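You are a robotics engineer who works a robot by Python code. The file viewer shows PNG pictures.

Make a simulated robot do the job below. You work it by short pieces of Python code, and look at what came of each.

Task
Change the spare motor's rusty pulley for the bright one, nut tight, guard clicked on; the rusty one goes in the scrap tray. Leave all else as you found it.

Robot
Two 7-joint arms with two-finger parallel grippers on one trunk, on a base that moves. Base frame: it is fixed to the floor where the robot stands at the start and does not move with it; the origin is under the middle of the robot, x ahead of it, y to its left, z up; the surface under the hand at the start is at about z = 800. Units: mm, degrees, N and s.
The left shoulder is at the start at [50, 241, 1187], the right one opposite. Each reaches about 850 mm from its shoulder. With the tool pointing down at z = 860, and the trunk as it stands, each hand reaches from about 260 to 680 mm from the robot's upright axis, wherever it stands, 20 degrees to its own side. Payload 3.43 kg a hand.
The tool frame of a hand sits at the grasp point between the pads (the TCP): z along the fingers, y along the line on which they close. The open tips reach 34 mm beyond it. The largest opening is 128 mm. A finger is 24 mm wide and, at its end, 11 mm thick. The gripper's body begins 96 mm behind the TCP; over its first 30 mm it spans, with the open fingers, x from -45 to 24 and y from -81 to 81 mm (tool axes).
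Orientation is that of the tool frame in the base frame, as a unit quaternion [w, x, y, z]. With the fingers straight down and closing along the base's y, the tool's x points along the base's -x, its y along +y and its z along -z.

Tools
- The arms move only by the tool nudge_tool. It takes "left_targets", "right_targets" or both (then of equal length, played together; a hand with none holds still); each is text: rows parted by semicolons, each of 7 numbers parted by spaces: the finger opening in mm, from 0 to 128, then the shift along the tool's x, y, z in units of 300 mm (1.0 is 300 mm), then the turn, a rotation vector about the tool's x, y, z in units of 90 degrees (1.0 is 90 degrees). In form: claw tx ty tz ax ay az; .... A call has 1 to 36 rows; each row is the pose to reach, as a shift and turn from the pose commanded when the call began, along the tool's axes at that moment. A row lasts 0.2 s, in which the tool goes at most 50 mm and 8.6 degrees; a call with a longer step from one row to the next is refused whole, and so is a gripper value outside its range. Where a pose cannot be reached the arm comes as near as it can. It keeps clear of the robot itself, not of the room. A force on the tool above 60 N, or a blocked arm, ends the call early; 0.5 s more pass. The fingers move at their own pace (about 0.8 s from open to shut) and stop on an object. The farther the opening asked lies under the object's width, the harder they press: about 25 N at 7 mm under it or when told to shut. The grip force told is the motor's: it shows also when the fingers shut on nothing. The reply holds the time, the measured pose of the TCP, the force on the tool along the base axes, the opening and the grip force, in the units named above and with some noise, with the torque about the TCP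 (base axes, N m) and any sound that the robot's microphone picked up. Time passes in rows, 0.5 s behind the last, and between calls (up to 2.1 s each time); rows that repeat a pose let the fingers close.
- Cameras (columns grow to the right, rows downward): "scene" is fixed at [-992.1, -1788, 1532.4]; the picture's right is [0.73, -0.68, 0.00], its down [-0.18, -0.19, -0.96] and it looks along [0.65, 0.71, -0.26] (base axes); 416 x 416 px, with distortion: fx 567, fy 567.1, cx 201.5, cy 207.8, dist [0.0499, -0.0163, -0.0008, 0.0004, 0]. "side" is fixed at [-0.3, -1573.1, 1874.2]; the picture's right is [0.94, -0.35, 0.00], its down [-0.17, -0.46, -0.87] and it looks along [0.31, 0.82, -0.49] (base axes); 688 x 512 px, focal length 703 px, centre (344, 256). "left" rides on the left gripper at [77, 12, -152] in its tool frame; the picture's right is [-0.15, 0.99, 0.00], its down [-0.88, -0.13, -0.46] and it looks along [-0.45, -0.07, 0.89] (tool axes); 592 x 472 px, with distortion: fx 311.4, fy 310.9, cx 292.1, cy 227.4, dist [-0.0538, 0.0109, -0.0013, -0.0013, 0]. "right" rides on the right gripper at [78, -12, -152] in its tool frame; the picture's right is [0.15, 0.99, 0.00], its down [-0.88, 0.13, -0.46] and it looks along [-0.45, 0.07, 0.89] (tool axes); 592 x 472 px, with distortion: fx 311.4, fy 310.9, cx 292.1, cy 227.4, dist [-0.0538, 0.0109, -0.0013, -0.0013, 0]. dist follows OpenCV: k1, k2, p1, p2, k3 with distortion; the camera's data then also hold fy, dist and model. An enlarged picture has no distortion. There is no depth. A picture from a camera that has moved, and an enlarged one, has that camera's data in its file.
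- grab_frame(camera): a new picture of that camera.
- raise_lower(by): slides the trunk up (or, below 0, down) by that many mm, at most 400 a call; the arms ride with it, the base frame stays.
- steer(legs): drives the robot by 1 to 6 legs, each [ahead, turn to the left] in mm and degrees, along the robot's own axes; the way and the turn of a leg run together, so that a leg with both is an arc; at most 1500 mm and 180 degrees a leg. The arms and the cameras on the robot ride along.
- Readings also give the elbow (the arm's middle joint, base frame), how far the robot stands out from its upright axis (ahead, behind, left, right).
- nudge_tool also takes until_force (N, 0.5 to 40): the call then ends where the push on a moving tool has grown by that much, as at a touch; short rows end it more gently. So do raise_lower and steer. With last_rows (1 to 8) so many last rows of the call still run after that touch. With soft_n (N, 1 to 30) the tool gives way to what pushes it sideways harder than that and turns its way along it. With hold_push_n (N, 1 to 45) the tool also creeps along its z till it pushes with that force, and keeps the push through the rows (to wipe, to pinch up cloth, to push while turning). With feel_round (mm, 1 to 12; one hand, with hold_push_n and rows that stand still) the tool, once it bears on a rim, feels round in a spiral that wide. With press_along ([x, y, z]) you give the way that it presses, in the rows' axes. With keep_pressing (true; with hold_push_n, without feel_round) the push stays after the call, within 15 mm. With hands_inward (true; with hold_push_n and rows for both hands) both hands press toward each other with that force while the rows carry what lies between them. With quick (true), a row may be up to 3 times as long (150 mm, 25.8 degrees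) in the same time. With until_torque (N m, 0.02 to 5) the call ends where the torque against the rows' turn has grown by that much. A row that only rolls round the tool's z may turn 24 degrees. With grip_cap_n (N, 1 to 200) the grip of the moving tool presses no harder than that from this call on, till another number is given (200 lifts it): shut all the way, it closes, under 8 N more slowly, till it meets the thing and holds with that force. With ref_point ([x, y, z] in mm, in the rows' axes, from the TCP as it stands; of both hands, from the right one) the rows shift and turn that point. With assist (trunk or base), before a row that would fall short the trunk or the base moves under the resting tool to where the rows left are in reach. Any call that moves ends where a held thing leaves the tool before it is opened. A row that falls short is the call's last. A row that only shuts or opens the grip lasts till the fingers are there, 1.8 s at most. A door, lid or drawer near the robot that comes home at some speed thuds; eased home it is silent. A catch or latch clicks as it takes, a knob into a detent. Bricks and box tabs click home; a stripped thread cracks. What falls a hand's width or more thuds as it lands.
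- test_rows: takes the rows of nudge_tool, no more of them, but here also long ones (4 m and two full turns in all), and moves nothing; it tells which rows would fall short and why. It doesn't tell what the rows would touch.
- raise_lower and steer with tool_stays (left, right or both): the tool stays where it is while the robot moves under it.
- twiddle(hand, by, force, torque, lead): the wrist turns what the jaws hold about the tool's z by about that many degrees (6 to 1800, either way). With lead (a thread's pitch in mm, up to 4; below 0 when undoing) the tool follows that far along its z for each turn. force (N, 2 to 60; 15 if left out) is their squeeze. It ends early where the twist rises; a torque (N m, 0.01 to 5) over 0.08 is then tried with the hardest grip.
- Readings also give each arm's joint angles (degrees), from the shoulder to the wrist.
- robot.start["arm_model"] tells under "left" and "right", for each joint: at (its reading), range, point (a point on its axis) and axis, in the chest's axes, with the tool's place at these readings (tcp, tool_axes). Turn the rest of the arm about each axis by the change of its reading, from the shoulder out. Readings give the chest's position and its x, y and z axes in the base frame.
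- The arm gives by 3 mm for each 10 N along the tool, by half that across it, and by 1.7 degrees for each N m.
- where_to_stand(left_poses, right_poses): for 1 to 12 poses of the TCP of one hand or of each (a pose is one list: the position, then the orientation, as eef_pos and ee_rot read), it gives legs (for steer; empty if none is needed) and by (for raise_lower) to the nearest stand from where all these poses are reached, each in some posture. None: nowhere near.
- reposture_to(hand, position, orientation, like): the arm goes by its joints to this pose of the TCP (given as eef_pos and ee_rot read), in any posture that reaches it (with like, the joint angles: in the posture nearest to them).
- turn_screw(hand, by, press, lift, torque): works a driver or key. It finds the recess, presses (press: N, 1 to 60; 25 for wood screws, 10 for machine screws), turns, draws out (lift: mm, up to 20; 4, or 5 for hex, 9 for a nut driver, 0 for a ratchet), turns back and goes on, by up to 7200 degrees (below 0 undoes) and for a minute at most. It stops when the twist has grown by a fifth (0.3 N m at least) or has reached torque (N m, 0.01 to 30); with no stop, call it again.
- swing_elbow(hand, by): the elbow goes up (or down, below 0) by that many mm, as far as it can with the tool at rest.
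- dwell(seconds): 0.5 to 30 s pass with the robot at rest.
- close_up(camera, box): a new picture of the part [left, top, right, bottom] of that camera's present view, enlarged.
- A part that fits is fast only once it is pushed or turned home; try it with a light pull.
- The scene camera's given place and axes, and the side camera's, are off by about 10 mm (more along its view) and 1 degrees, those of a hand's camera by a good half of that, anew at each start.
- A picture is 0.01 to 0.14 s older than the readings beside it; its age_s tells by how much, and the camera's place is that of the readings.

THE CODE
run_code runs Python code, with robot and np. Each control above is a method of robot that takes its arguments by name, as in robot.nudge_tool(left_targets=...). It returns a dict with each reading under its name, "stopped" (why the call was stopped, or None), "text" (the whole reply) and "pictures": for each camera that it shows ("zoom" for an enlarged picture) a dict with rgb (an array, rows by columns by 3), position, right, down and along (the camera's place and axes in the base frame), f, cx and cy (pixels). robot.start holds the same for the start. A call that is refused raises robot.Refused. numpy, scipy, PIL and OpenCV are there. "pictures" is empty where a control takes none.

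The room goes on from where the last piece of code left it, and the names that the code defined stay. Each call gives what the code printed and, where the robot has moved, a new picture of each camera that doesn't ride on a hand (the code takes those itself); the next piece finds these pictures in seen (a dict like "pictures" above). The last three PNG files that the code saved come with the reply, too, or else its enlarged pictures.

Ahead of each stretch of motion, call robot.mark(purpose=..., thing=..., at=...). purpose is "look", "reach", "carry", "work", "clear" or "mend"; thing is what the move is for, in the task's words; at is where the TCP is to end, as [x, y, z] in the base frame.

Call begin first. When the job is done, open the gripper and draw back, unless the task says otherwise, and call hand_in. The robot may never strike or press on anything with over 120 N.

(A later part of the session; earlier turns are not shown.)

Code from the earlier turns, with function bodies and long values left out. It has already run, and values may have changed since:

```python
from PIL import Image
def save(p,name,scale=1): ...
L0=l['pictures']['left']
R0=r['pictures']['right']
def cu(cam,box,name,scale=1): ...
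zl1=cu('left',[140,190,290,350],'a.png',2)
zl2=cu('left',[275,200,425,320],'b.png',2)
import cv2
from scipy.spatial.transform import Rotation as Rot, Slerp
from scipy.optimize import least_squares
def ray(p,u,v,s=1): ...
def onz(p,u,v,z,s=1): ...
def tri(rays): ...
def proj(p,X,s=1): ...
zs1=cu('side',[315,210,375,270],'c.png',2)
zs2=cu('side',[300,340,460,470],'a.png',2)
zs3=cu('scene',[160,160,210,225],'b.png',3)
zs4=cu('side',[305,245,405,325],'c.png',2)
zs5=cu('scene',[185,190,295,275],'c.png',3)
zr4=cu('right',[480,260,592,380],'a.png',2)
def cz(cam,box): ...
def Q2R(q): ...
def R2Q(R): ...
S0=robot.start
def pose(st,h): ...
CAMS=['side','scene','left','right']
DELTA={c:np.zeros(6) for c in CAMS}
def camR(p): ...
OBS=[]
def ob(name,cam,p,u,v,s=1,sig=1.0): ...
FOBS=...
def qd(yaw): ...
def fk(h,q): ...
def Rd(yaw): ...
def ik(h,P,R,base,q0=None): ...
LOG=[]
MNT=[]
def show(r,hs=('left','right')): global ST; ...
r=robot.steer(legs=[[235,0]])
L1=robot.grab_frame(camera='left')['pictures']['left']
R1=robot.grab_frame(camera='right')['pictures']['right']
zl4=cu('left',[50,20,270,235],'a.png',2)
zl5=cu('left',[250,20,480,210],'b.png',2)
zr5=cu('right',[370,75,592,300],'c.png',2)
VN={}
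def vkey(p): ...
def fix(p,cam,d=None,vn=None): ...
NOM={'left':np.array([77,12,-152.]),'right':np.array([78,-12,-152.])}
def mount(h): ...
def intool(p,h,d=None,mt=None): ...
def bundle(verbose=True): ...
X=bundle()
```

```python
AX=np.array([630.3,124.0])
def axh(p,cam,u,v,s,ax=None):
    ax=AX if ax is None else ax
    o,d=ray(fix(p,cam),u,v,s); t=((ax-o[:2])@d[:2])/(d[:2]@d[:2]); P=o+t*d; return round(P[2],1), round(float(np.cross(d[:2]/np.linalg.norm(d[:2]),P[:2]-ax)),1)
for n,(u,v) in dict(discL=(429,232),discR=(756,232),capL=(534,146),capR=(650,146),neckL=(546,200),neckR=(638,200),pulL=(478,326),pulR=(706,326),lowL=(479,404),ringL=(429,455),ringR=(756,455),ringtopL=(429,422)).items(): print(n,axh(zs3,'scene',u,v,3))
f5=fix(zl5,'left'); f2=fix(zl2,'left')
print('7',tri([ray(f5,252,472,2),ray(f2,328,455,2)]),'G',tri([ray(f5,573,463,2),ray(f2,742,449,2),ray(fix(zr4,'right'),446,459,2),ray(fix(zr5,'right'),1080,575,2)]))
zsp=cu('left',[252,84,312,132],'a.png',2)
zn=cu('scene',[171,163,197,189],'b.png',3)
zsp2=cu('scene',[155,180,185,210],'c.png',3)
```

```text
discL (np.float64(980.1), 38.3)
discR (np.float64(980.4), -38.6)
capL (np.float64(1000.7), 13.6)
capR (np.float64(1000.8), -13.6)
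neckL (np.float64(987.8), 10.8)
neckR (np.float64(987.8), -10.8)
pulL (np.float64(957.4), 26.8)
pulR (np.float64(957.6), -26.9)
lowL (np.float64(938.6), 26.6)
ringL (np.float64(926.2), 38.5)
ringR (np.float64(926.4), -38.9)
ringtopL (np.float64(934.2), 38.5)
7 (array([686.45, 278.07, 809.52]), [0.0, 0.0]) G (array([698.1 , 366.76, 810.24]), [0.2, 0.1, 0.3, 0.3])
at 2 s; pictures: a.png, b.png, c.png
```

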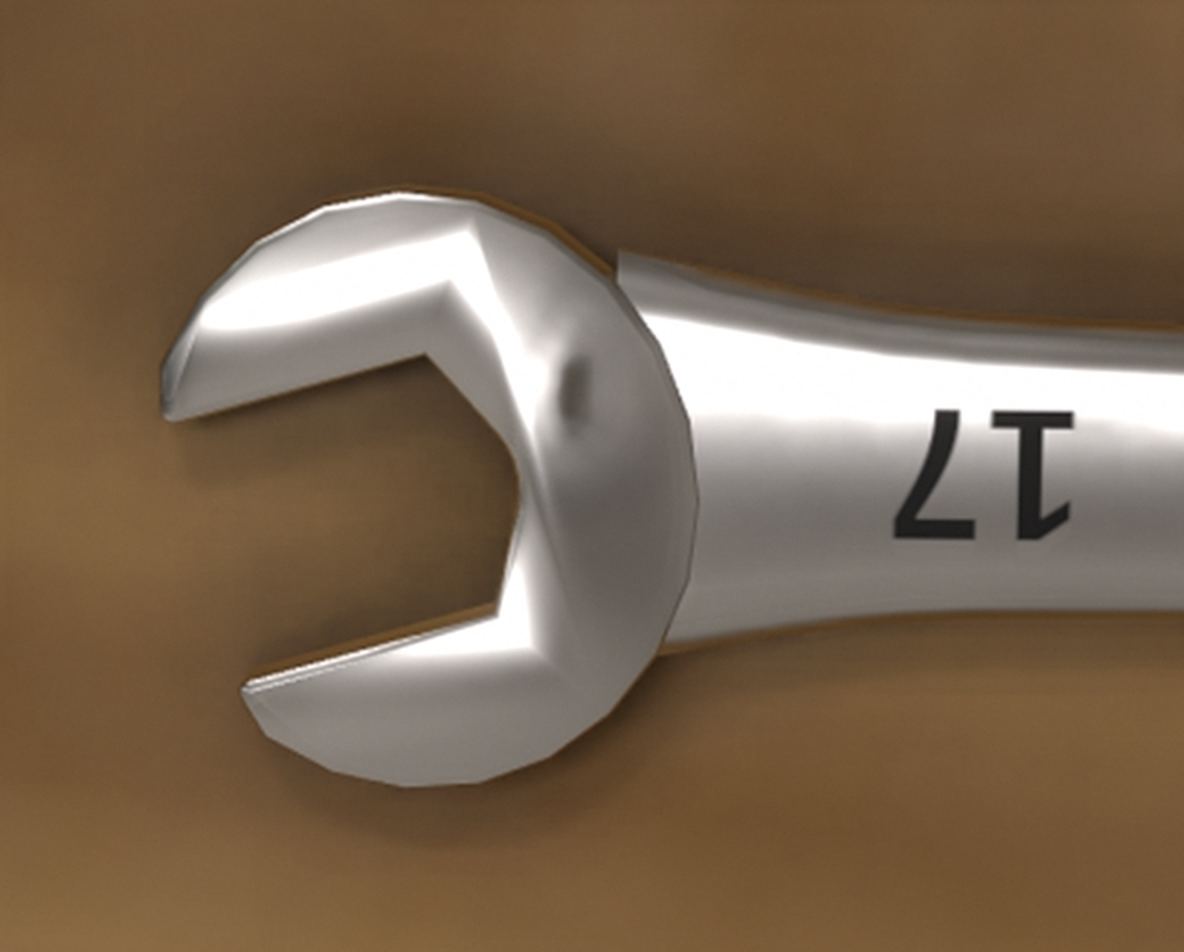

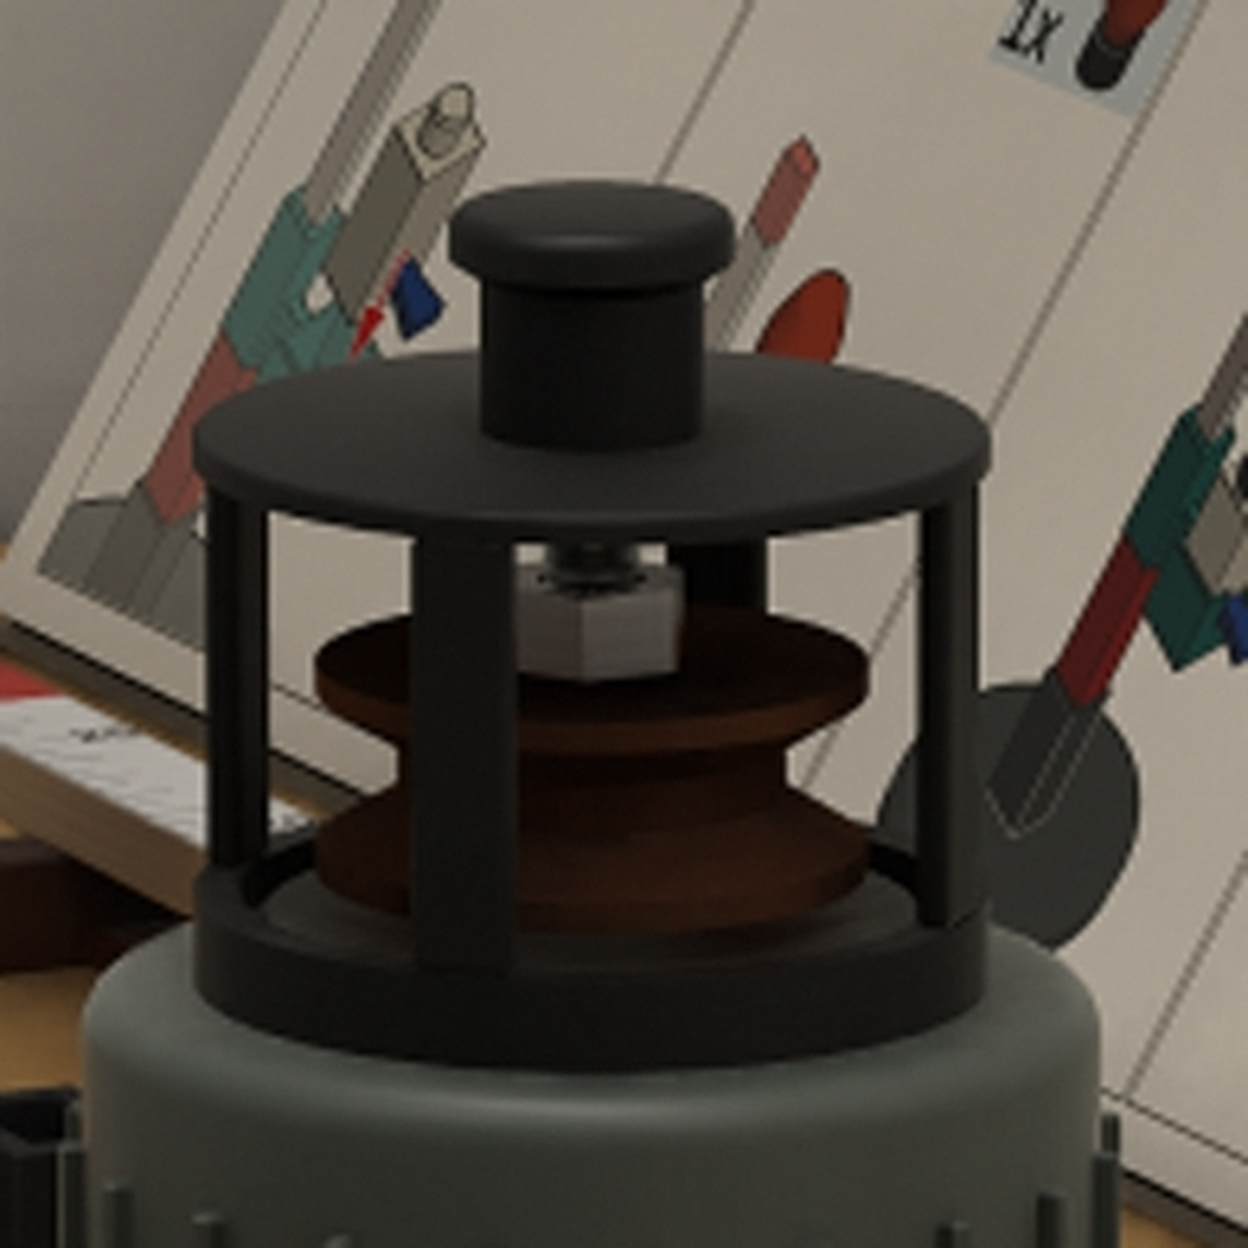

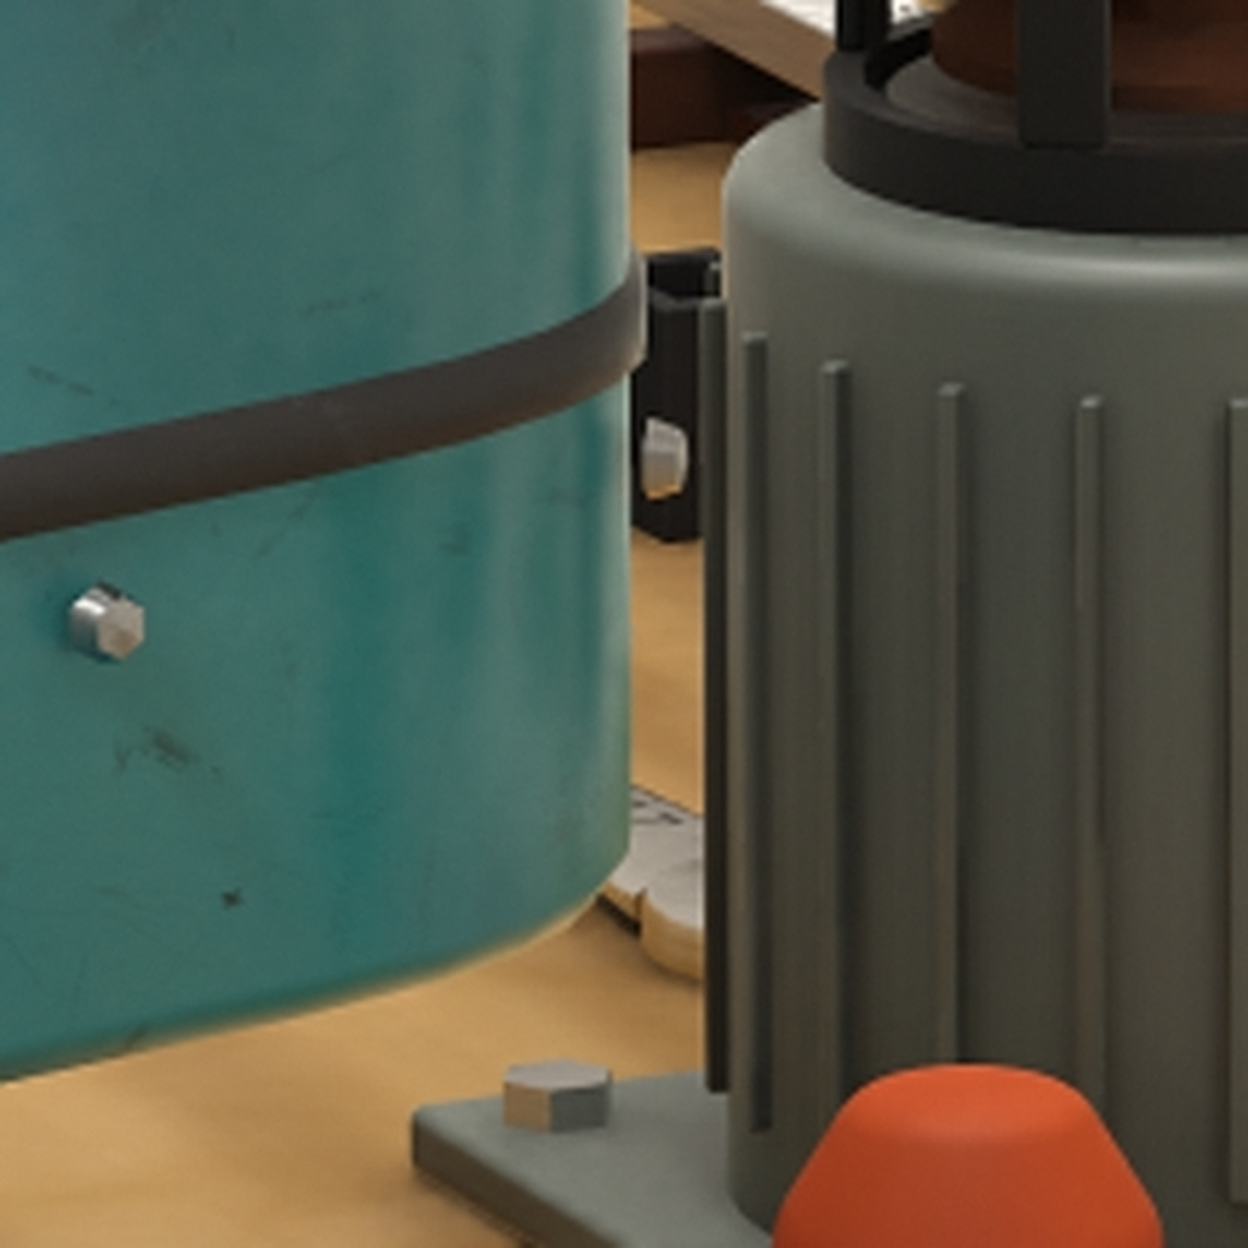

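```python
def campose(h,p=None):
    p=robot.grab_frame(camera=h)['pictures'][h] if p is None else p
    t,Rm=mount(h); R=Rot.from_matrix(camR(p))*Rm.inv(); return p['position']-R.apply(t),R
def meas(h):
    P1,R1_=pose(ST,h); P2,R2_=campose(h); return (P1+P2)/2,Rot.concatenate([R1_,R2_]).mean()
def ypr(R): return (R*Q2R([0,0,1,0]).inv()).as_euler('ZYX',degrees=True)
CMD={h:list(meas(h))+[128.] for h in('left','right')}
def plan(h,wps,v=40,w=8,blend=25,nmin=1,n=None):
    # wps: (P, R or yaw, opening); corners rounded, eased in and out
    P0,R0_,g0=CMD[h]; Ps=[P0];Rs=[R0_];gs=[g0]
    for P,R,g in wps:
        Ps.append(np.array(P,float)); Rs.append(Rs[-1] if R is None else (R if isinstance(R,Rot) else Rd(R))); gs.append(gs[-1] if g is None else g)
    Ps=np.array(Ps); d=[max(np.linalg.norm(Ps[i+1]-Ps[i])/v,np.degrees((Rs[i+1]*Rs[i].inv()).magnitude())/w,1e-3) for i in range(len(Ps)-1)]
    T=np.r_[0,np.cumsum(d)]; sl=Slerp(T,Rot.concatenate(Rs)); N=n or max(int(np.ceil(T[-1]+(1.0 if T[-1]>1.5 else 0))),nmin)
    wt=np.ones(N)
    if N>2: wt[0]=wt[-1]=0.5
    ts=np.minimum(np.cumsum(wt)/wt.sum()*T[-1],T[-1]); out=[]
    for t in ts:
        b=min(blend/v,t,T[-1]-t); tt=np.linspace(t-b,t+b,11)
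        out.append((np.array([np.interp(tt,T,Ps[:,k]).mean() for k in range(3)]),sl(t),float(np.interp(t,T,gs))))
    return out
def txt(h,seq):
    P0,R0_,_=CMD[h]; rows=[]
    for P,R,g in seq:
        t=R0_.inv().apply(P-P0)/300; a=np.degrees((R0_.inv()*R).as_rotvec())/90
        rows.append(' '.join(['%.2f'%g]+['%.6f'%x for x in np.r_[t,a]]))
    return '; '.join(rows)
def test(**seqs): print(robot.test_rows(**{h+'_targets':txt(h,s) for h,s in seqs.items()})['text'])
def run(left=None,right=None,full=False,**kw):
    seqs={h:s for h,s in(('left',left),('right',right)) if s}
    N=max(len(s) for s in seqs.values()); seqs={h:s+[s[-1]]*(N-len(s)) for h,s in seqs.items()}
    r=robot.nudge_tool(**{h+'_targets':txt(h,s) for h,s in seqs.items()},**kw)
    if full: print(r['text'])
    show(r,list(seqs))
    for h,s in seqs.items():
        P,R=meas(h); print('  ',h,'meas-cmd',P-s[-1][0],np.degrees((R*s[-1][1].inv()).as_rotvec()))
        if r['stopped'] or any(k in kw for k in('hold_push_n','soft_n')) or np.linalg.norm(P-s[-1][0])>12: CMD[h]=[P,R,s[-1][2]]
        else: CMD[h]=list(s[-1])
    return r
def hold(h,g=None,n=1): return [(CMD[h][0],CMD[h][1],CMD[h][2] if g is None else g)]*n
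def pic(h,name=None,s=2):
    p=robot.grab_frame(camera=h)['pictures'][h]
    if name: save(p,name,s)
    return p
def zoomat(cam,Xw,half,name=None,s=2):
    p=fix(pic(cam),cam); u,v=proj(p,np.array(Xw,float))[0]; H,W=p['rgb'].shape[:2]
    hp=half*p['f']/((np.array(Xw)-p['position'])@p['along'])
    box=[max(0,u-hp*W/H),max(0,v-hp),min(W,u+hp*W/H),min(H,v+hp)]
    z=cz(cam,[int(round(b)) for b in box])
    if name: save(z,name,s)
    return z
print(CMD['left'][0],ypr(CMD['left'][1]))
seq=plan('left',[([*AX,1062],60,56),([*AX,1018],60,48)])
test(left=seq)
robot.mark(purpose='reach',thing='guard',at=[*AX,1018])
r=run(left=seq)
L2=pic('left','l.png'); zg=zoomat('scene',[*AX,980],60,'b.png',2); zg2=zoomat('right',[*AX,990],50,'c.png')
```

```text
[ 715.1   266.89 1109.07] [-0.03  0.02 -0.12]
every row is in reach
t 4.5 stopped: None base [236.1, -0.5, -0.0] chest [236.4, -0.4, 1189.0]
  left [ 631.   125.  1016.2] ypr [59.59 -0.08  0.31] F [-0.5, 0.1, -0.5] T [0.0, 0.01, -0.01] w 48.1 gf 0.1 q [104.0, 36.9, -93.8, 113.4, -78.0, 90.1, -44.0]
   left joints allow a turn about the tool's z of : [130.0, -220.0]
   left meas-cmd [ 1.37  0.8  -1.21] [ 0.29 -0.11 -0.38]
at 4 s; pictures: scene, side, l.png, b.png, c.png
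```

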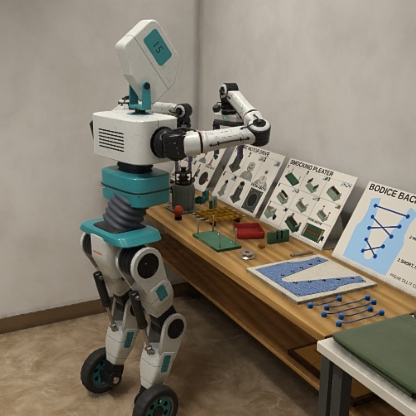

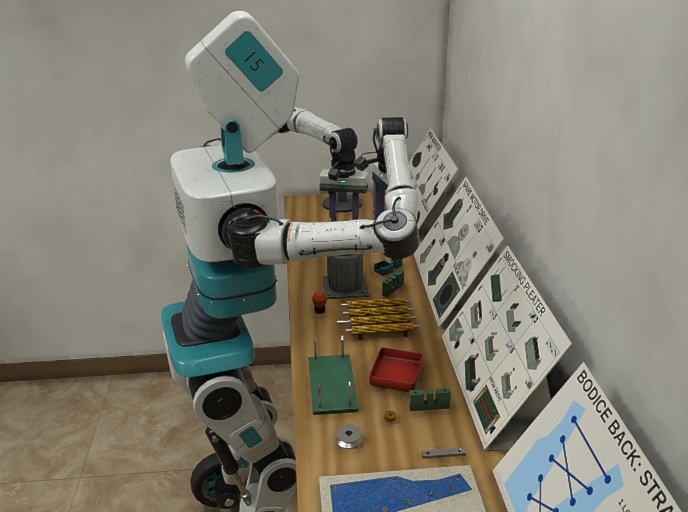

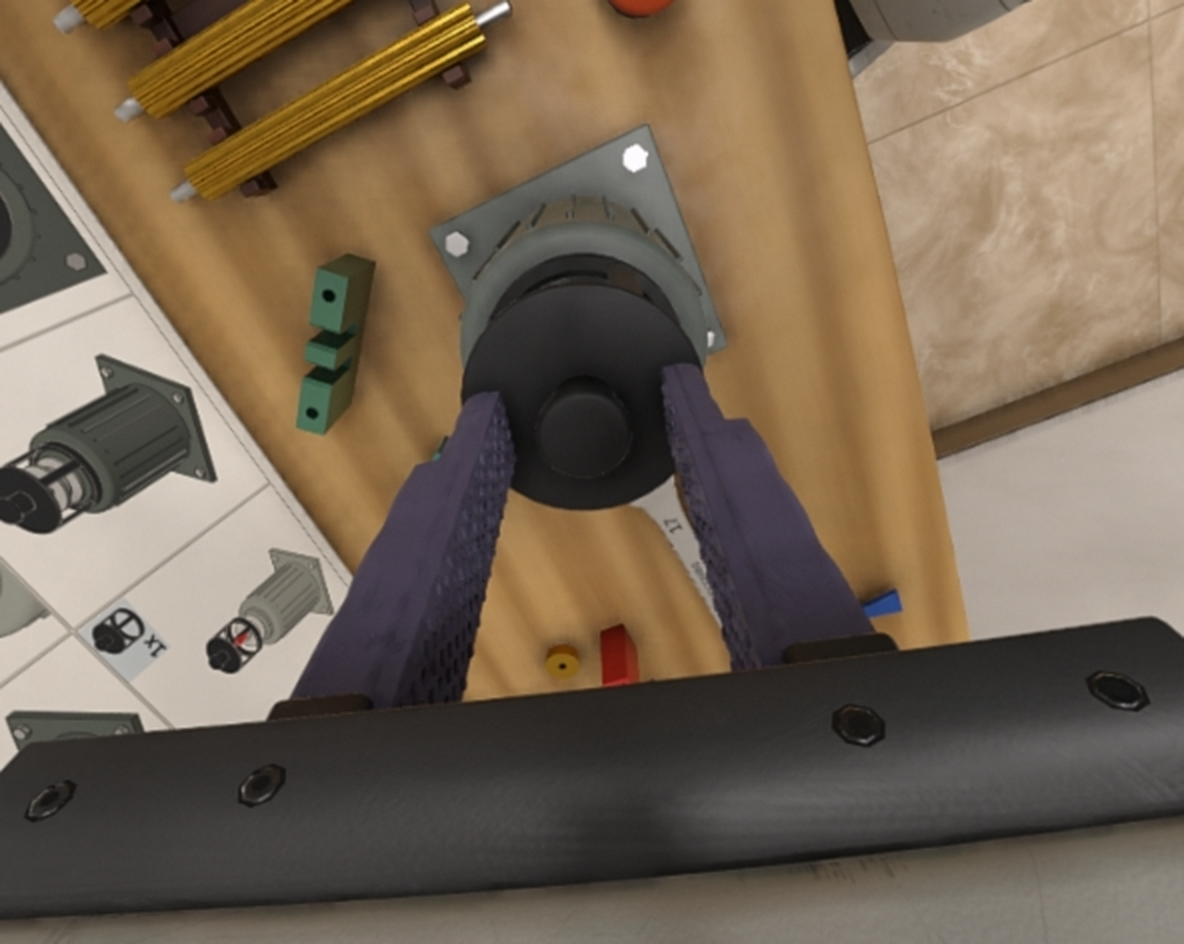

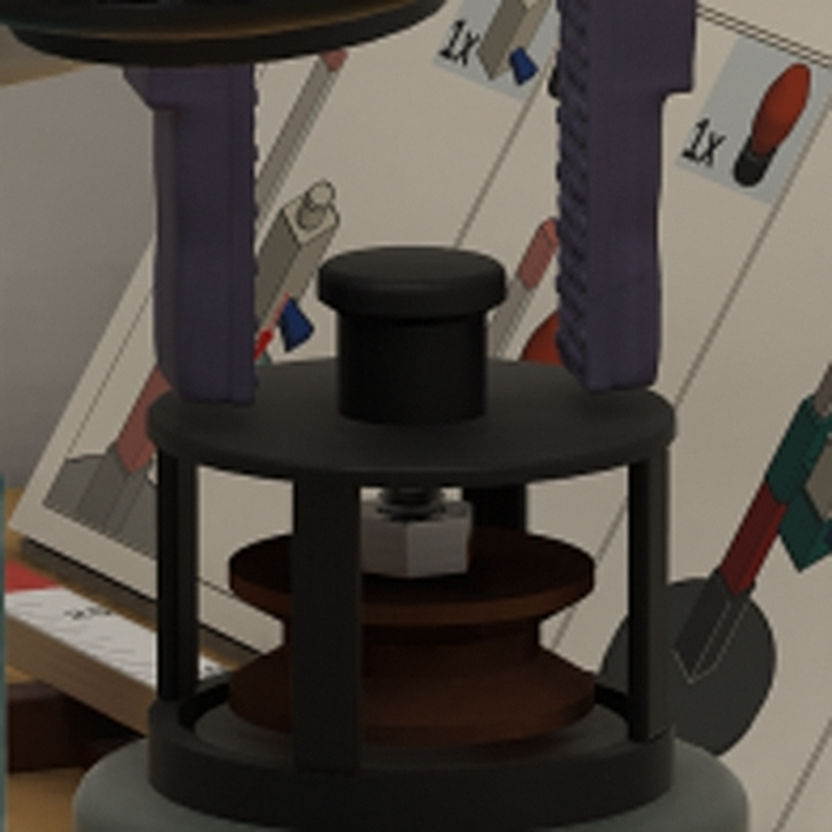

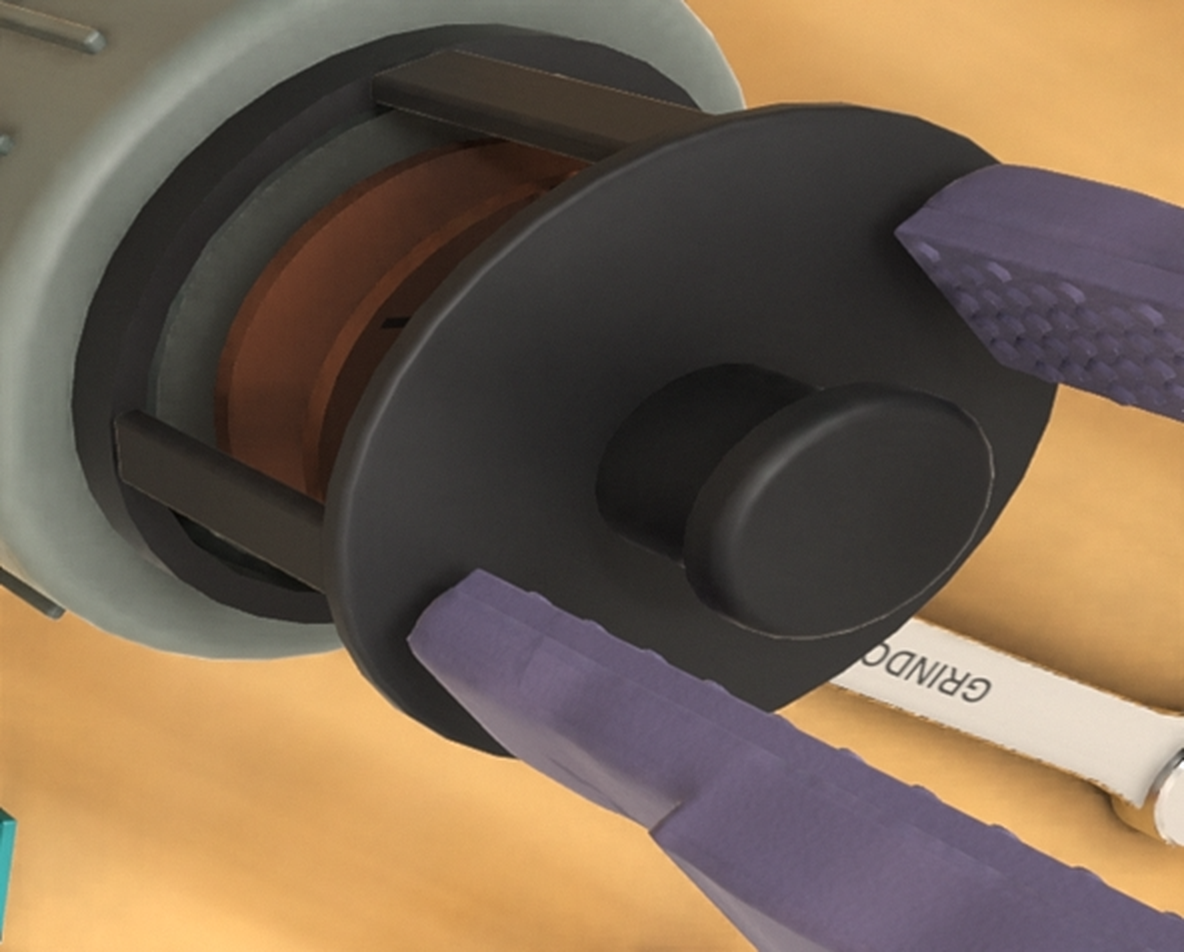

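```python
from scipy.ndimage import map_coordinates, gaussian_filter1d
def rect(q,c,z,half,px=900,grid=5,name=None):
    # top view of plane z; picture right = +x, picture up = +y of q's frame
    a=np.linspace(-half,half,px); xx,yy=np.meshgrid(c[0]+a,c[1]-a)
    uv=proj(q,np.stack([xx.ravel(),yy.ravel(),np.full(xx.size,z)],1)).reshape(px,px,2).astype(np.float32)
    im=cv2.remap(np.ascontiguousarray(q['rgb']),uv[...,0],uv[...,1],cv2.INTER_CUBIC)
    if grid:
        for gx in np.arange(-(half//grid)*grid,half+.1,grid):
            for gy in np.arange(-(half//grid)*grid,half+.1,grid):
                cv2.circle(im,(int(round((gx+half)/2/half*(px-1))),int(round((gy+half)/2/half*(px-1)))),3 if gx==0 and gy==0 else 1,(0,255,0),-1)
    if name: Image.fromarray(im).save(name)
    return im
def fitcirc(q,c,z,r,win=2.0,angs=range(0,360,4)):
    img=q['rgb'].astype(float); pts=[]
    for a in np.radians(list(angs)):
        rr=np.linspace(r-win,r+win,81); P=np.stack([c[0]+rr*np.cos(a),c[1]+rr*np.sin(a),np.full(81,z)],1); uv=proj(q,P)
        if uv.min()<1 or uv[:,0].max()>img.shape[1]-2 or uv[:,1].max()>img.shape[0]-2: continue
        g=np.sqrt(sum(gaussian_filter1d(map_coordinates(img[...,k],[uv[:,1],uv[:,0]],order=1),2,order=1)**2 for k in range(3)))
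        i=np.argmax(g[3:-3])+3
        if g[i]>0.5: pts.append(P[i,:2])
    pts=np.array(pts); s=least_squares(lambda x:np.linalg.norm(pts-x[:2],axis=1)-x[2],[c[0],c[1],r],loss='soft_l1',f_scale=0.1)
    s=least_squares(lambda x:np.linalg.norm(pts-x[:2],axis=1)-x[2],s.x,loss='cauchy',f_scale=0.1)
    return s.x,int((abs(s.fun)<0.2).sum()),len(pts)
zl6=cu('left',[140,50,370,260],'a.png',2)
print('disc in tool',fitcirc(intool(zl6,'left'),[0,0],37.5,38.5,4))
print('disc in world',fitcirc(fix(zl6,'left'),AX,980,38.5,4))
for p,c in((zl4,'left'),(zl1,'left'),(zr5,'right')): print(fitcirc(fix(p,c),AX,980,38.5,3))
robot.mark(purpose='work',thing='guard',at=[*AX,1035])
P,R,g=CMD['left']
r=run(left=[(P+[-0.5,-0.3,0],R,0)])
GUARD_ON=[np.array(CMD['left'][0]),CMD['left'][1]]
```

```text
disc in tool (array([ 1.2 , -0.82, 38.93]), 38, 83)
disc in world (array([632.51, 123.35,  38.96]), 40, 90)
(array([630.55, 122.31,  38.74]), 49, 90)
(array([631.76, 122.57,  38.79]), 53, 89)
(array([630.73, 125.22,  38.85]), 68, 90)
t 5.4 stopped: None base [236.1, -0.5, -0.0] chest [236.5, -0.4, 1189.0]
  left [ 630.6  124.5 1016.3] ypr [59.59  0.01  0.26] F [0.4, -0.6, 0.1] T [-0.04, 0.01, 0.02] w 25.4 gf 25.0 q [104.0, 36.9, -93.7, 113.4, -78.0, 90.1, -43.9]
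   left joints allow a turn about the tool's z of : [130.0, -220.0]
   heard : pop
   left meas-cmd [ 1.36  0.64 -1.2 ] [ 0.24 -0.03 -0.39]
at 5 s; pictures: scene, side, a.png
```

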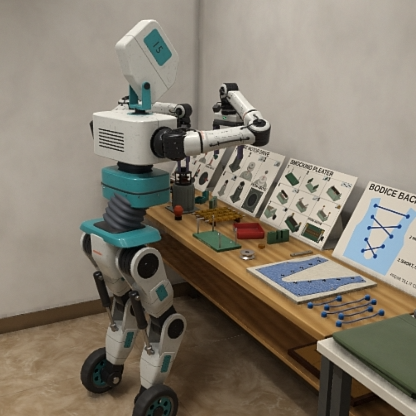

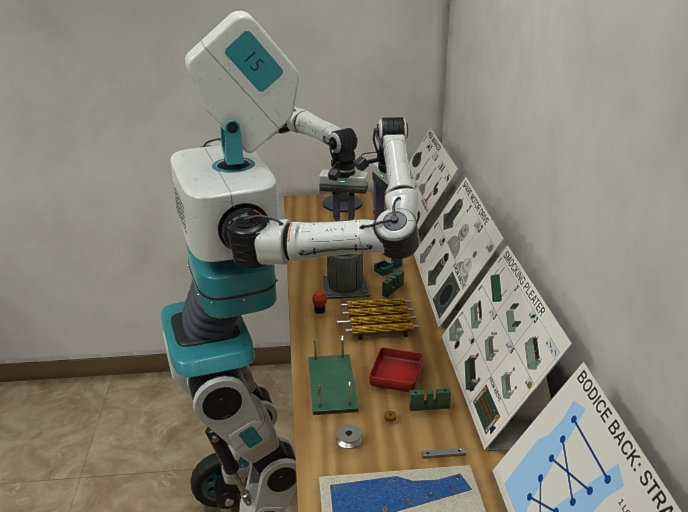

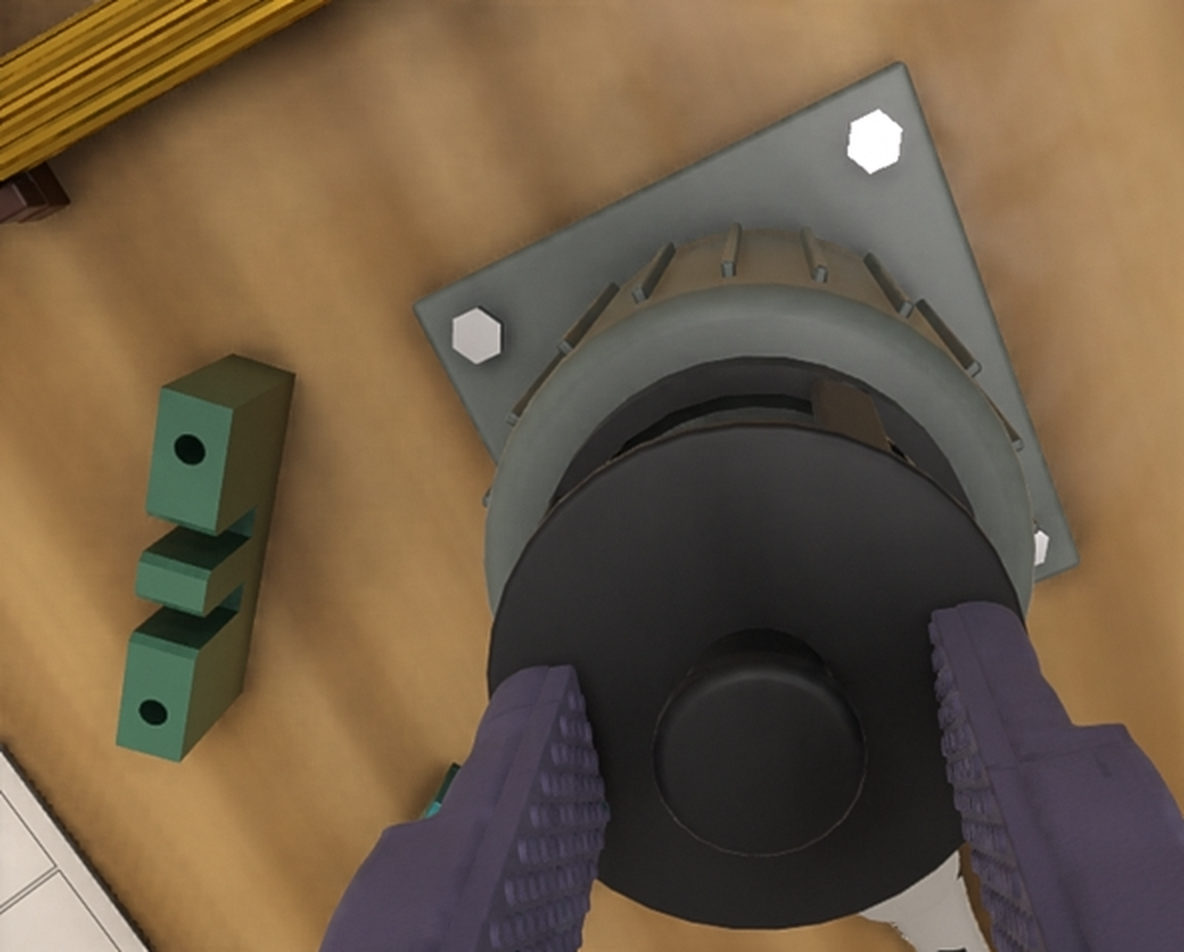

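```python
ob('boltNR','left',zl6,875,141,2);ob('boltFR','left',zl6,476,335,2);ob('g1','left',zl6,189,449,2);ob('g2','left',zl6,153,712,2);ob('brass1','left',L2,562.5,666,2,.6)
X=bundle(); print((X['boltNL']+X['boltFR']+X['boltFL']+X['boltNR'])/4,X['knob'])
for p,c in((zl4,'left'),(zl1,'left'),(zl6,'left'),(zr5,'right')): print(fitcirc(fix(p,c),AX,981,38.5,3))
zg3=zoomat('scene',[*AX,980],60,'b.png',2); zg4=zoomat('right',[*AX,990],50,'c.png'); zl7=cu('left',[140,50,370,260],'a.png',2)
```

```text
cost 28.411669414094398 271 [11.81 33.7  65.34]
('knob', 'scene', array([-0.04, -0.72]))
('chalk', 'scene', array([0.78, 0.61]))
('rl3', 'right', array([ 0.41, -1.2 ]))
('rl2', 'right', array([ 0.36, -0.71]))
('rl1', 'right', array([ 0.07, -0.87]))
('pin1', 'scene', array([0.61, 0.02]))
('pc2', 'scene', array([-0.86,  0.57]))
('teal', 'left', array([-0.19,  0.65]))
('right(-1, 1)', 'scene', array([-0.65, -0.65]))
side [ 4.4   3.39  9.59  1.07 -0.25  0.37]
scene [-7.26  4.77 -6.03 -0.63 -0.26 -0.74]
left [-0.2  -1.37  6.19  0.4  -0.32  0.37]
right [ 4.68 -5.28 12.1   0.44  0.45 -0.47]
[[ 0.05  0.08  0.08 -0.   -0.01  0.03]
 [-0.11 -0.02  0.39  0.01 -0.02 -0.  ]
 [-0.14  0.32 -0.67 -0.    0.01 -0.03]
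 [ 0.59  0.09 -0.3  -0.01  0.03 -0.01]
 [ 0.14 -0.11  0.28  0.01 -0.    0.01]]
[631.32 123.99 813.69] [ 630.55  123.68 1002.4 ]
(array([631.13, 123.12,  38.64]), 44, 90)
(array([630.97, 123.38,  38.73]), 42, 88)
(array([631.43, 123.68,  38.76]), 47, 90)
(array([631.14, 123.89,  38.66]), 67, 90)
at 5 s; pictures: b.png, c.png, a.png
```

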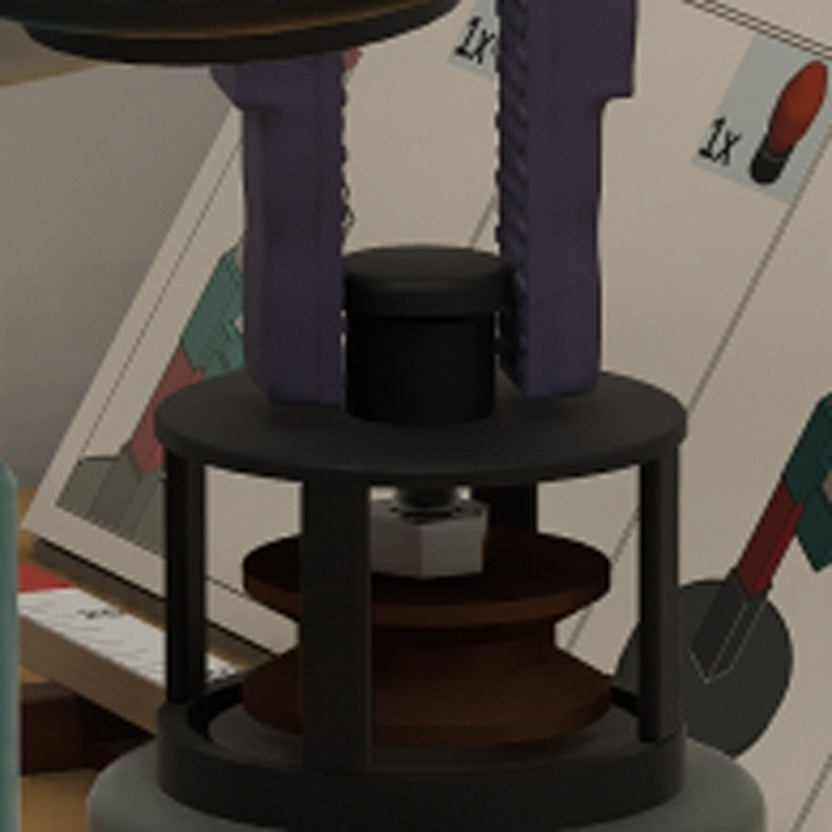

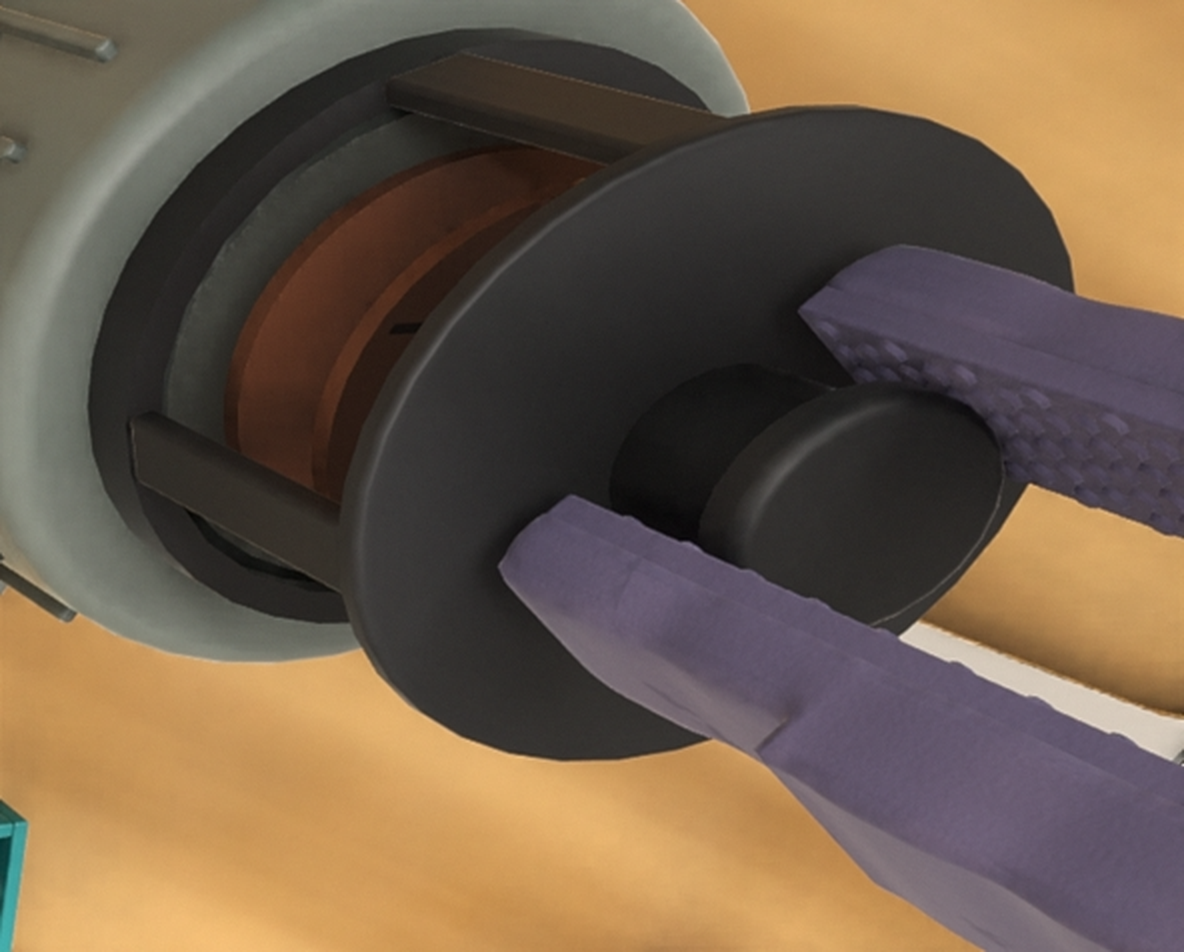

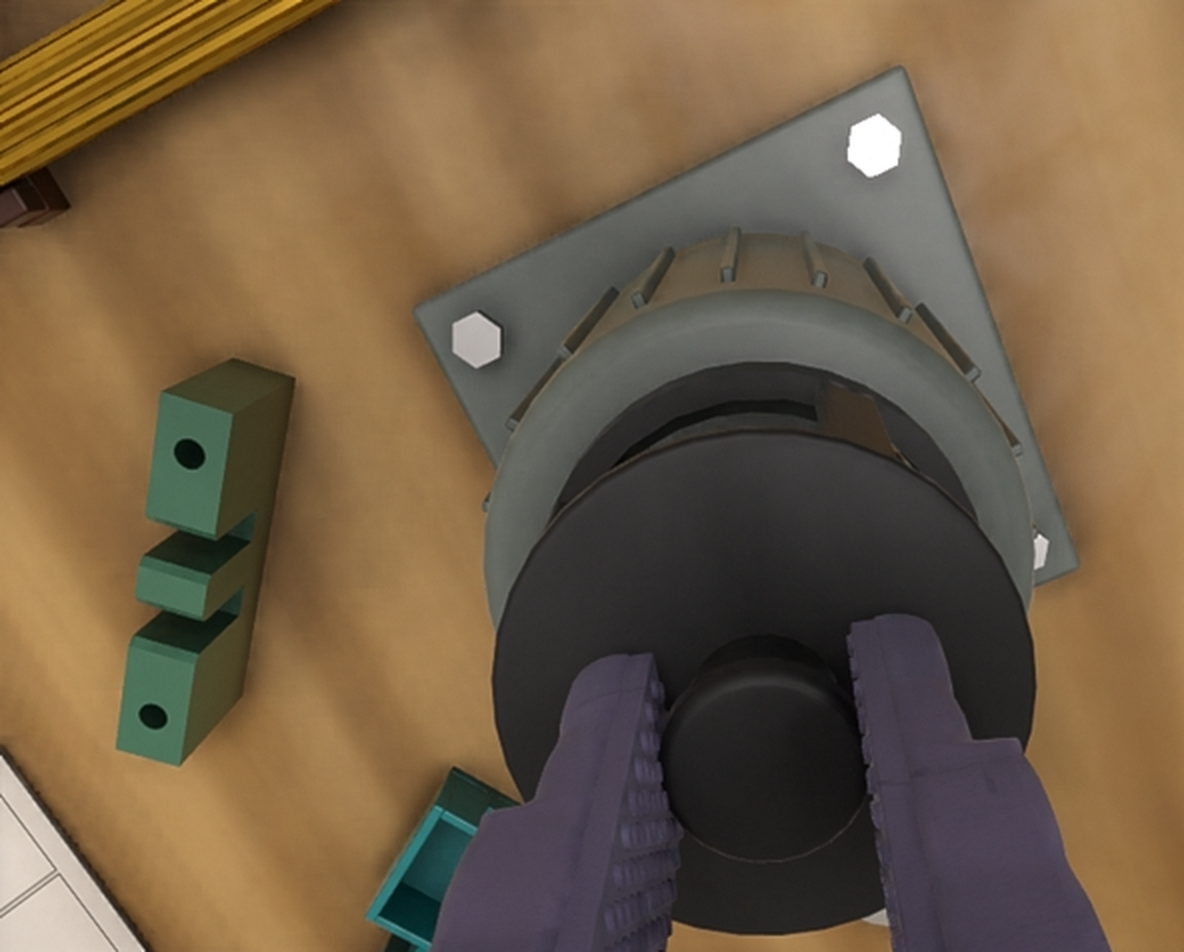

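```python
AX=np.array([631.2,123.7])
print('guard in tool',fitcirc(intool(zl7,'left'),[0,0],36,38.5,4),'before',fitcirc(intool(zl6,'left'),[0,0],36,38.5,4))
P,R,g=CMD['left']
robot.mark(purpose='work',thing='guard',at=list(P+[0,0,12]))
r=run(left=[(P+[0,0,d],R,0) for d in (3,7,12)],until_force=30)
if not r['stopped'] and abs(r['left_force'][2])<5 and r['left_gripper_width']>20:
    GP=np.array([594,298.])
    robot.mark(purpose='carry',thing='guard',at=[*GP,892])
    seq=plan('left',[(P+[0,0,72],None,0),([606,240,P[2]+72],66,0),([*GP,1020],72,0),([*GP,903],75,0)],blend=15)
    r=run(left=seq)
    L3=pic('left','l.png'); zn1=zoomat('right',[*AX,960],35,'c.png'); zn2=zoomat('scene',[*AX,955],50,'b.png',2)
```

```text
guard in tool (array([ 0.78,  0.01, 38.66]), 34, 79) before (array([ 1.81, -0.54, 38.57]), 36, 81)
t 6.4 stopped: None base [236.1, -0.5, -0.0] chest [236.4, -0.4, 1188.9]
  left [ 630.5  124.  1029.9] ypr [59.59  0.01  0.26] F [1.3, -0.1, -0.2] T [0.0, 0.01, 0.0] w 25.4 gf 24.7 q [105.0, 36.8, -92.7, 112.9, -76.6, 91.4, -44.2]
   left joints allow a turn about the tool's z of : [130.0, -240.0]
   left meas-cmd [0.85 0.49 0.42] [ 0.23 -0.04 -0.35]
t 9.1 stopped: None base [236.1, -0.4, -0.0] chest [236.8, 0.2, 1184.0]
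  left [593.1 296.9 902.6] ypr [75.05  0.   -0.  ] F [-0.1, -0.7, -1.2] T [0.01, -0.05, 0.03] w 25.4 gf 24.9 q [94.8, 71.1, -104.9, 125.6, -94.8, 80.7, -50.1]
   left joints allow a turn about the tool's z of : [120.0, -220.0]
   left meas-cmd [-0.72 -1.12 -0.13] [-0.04  0.03  0.04]
at 9 s; pictures: scene, side, l.png, c.png, b.png
```

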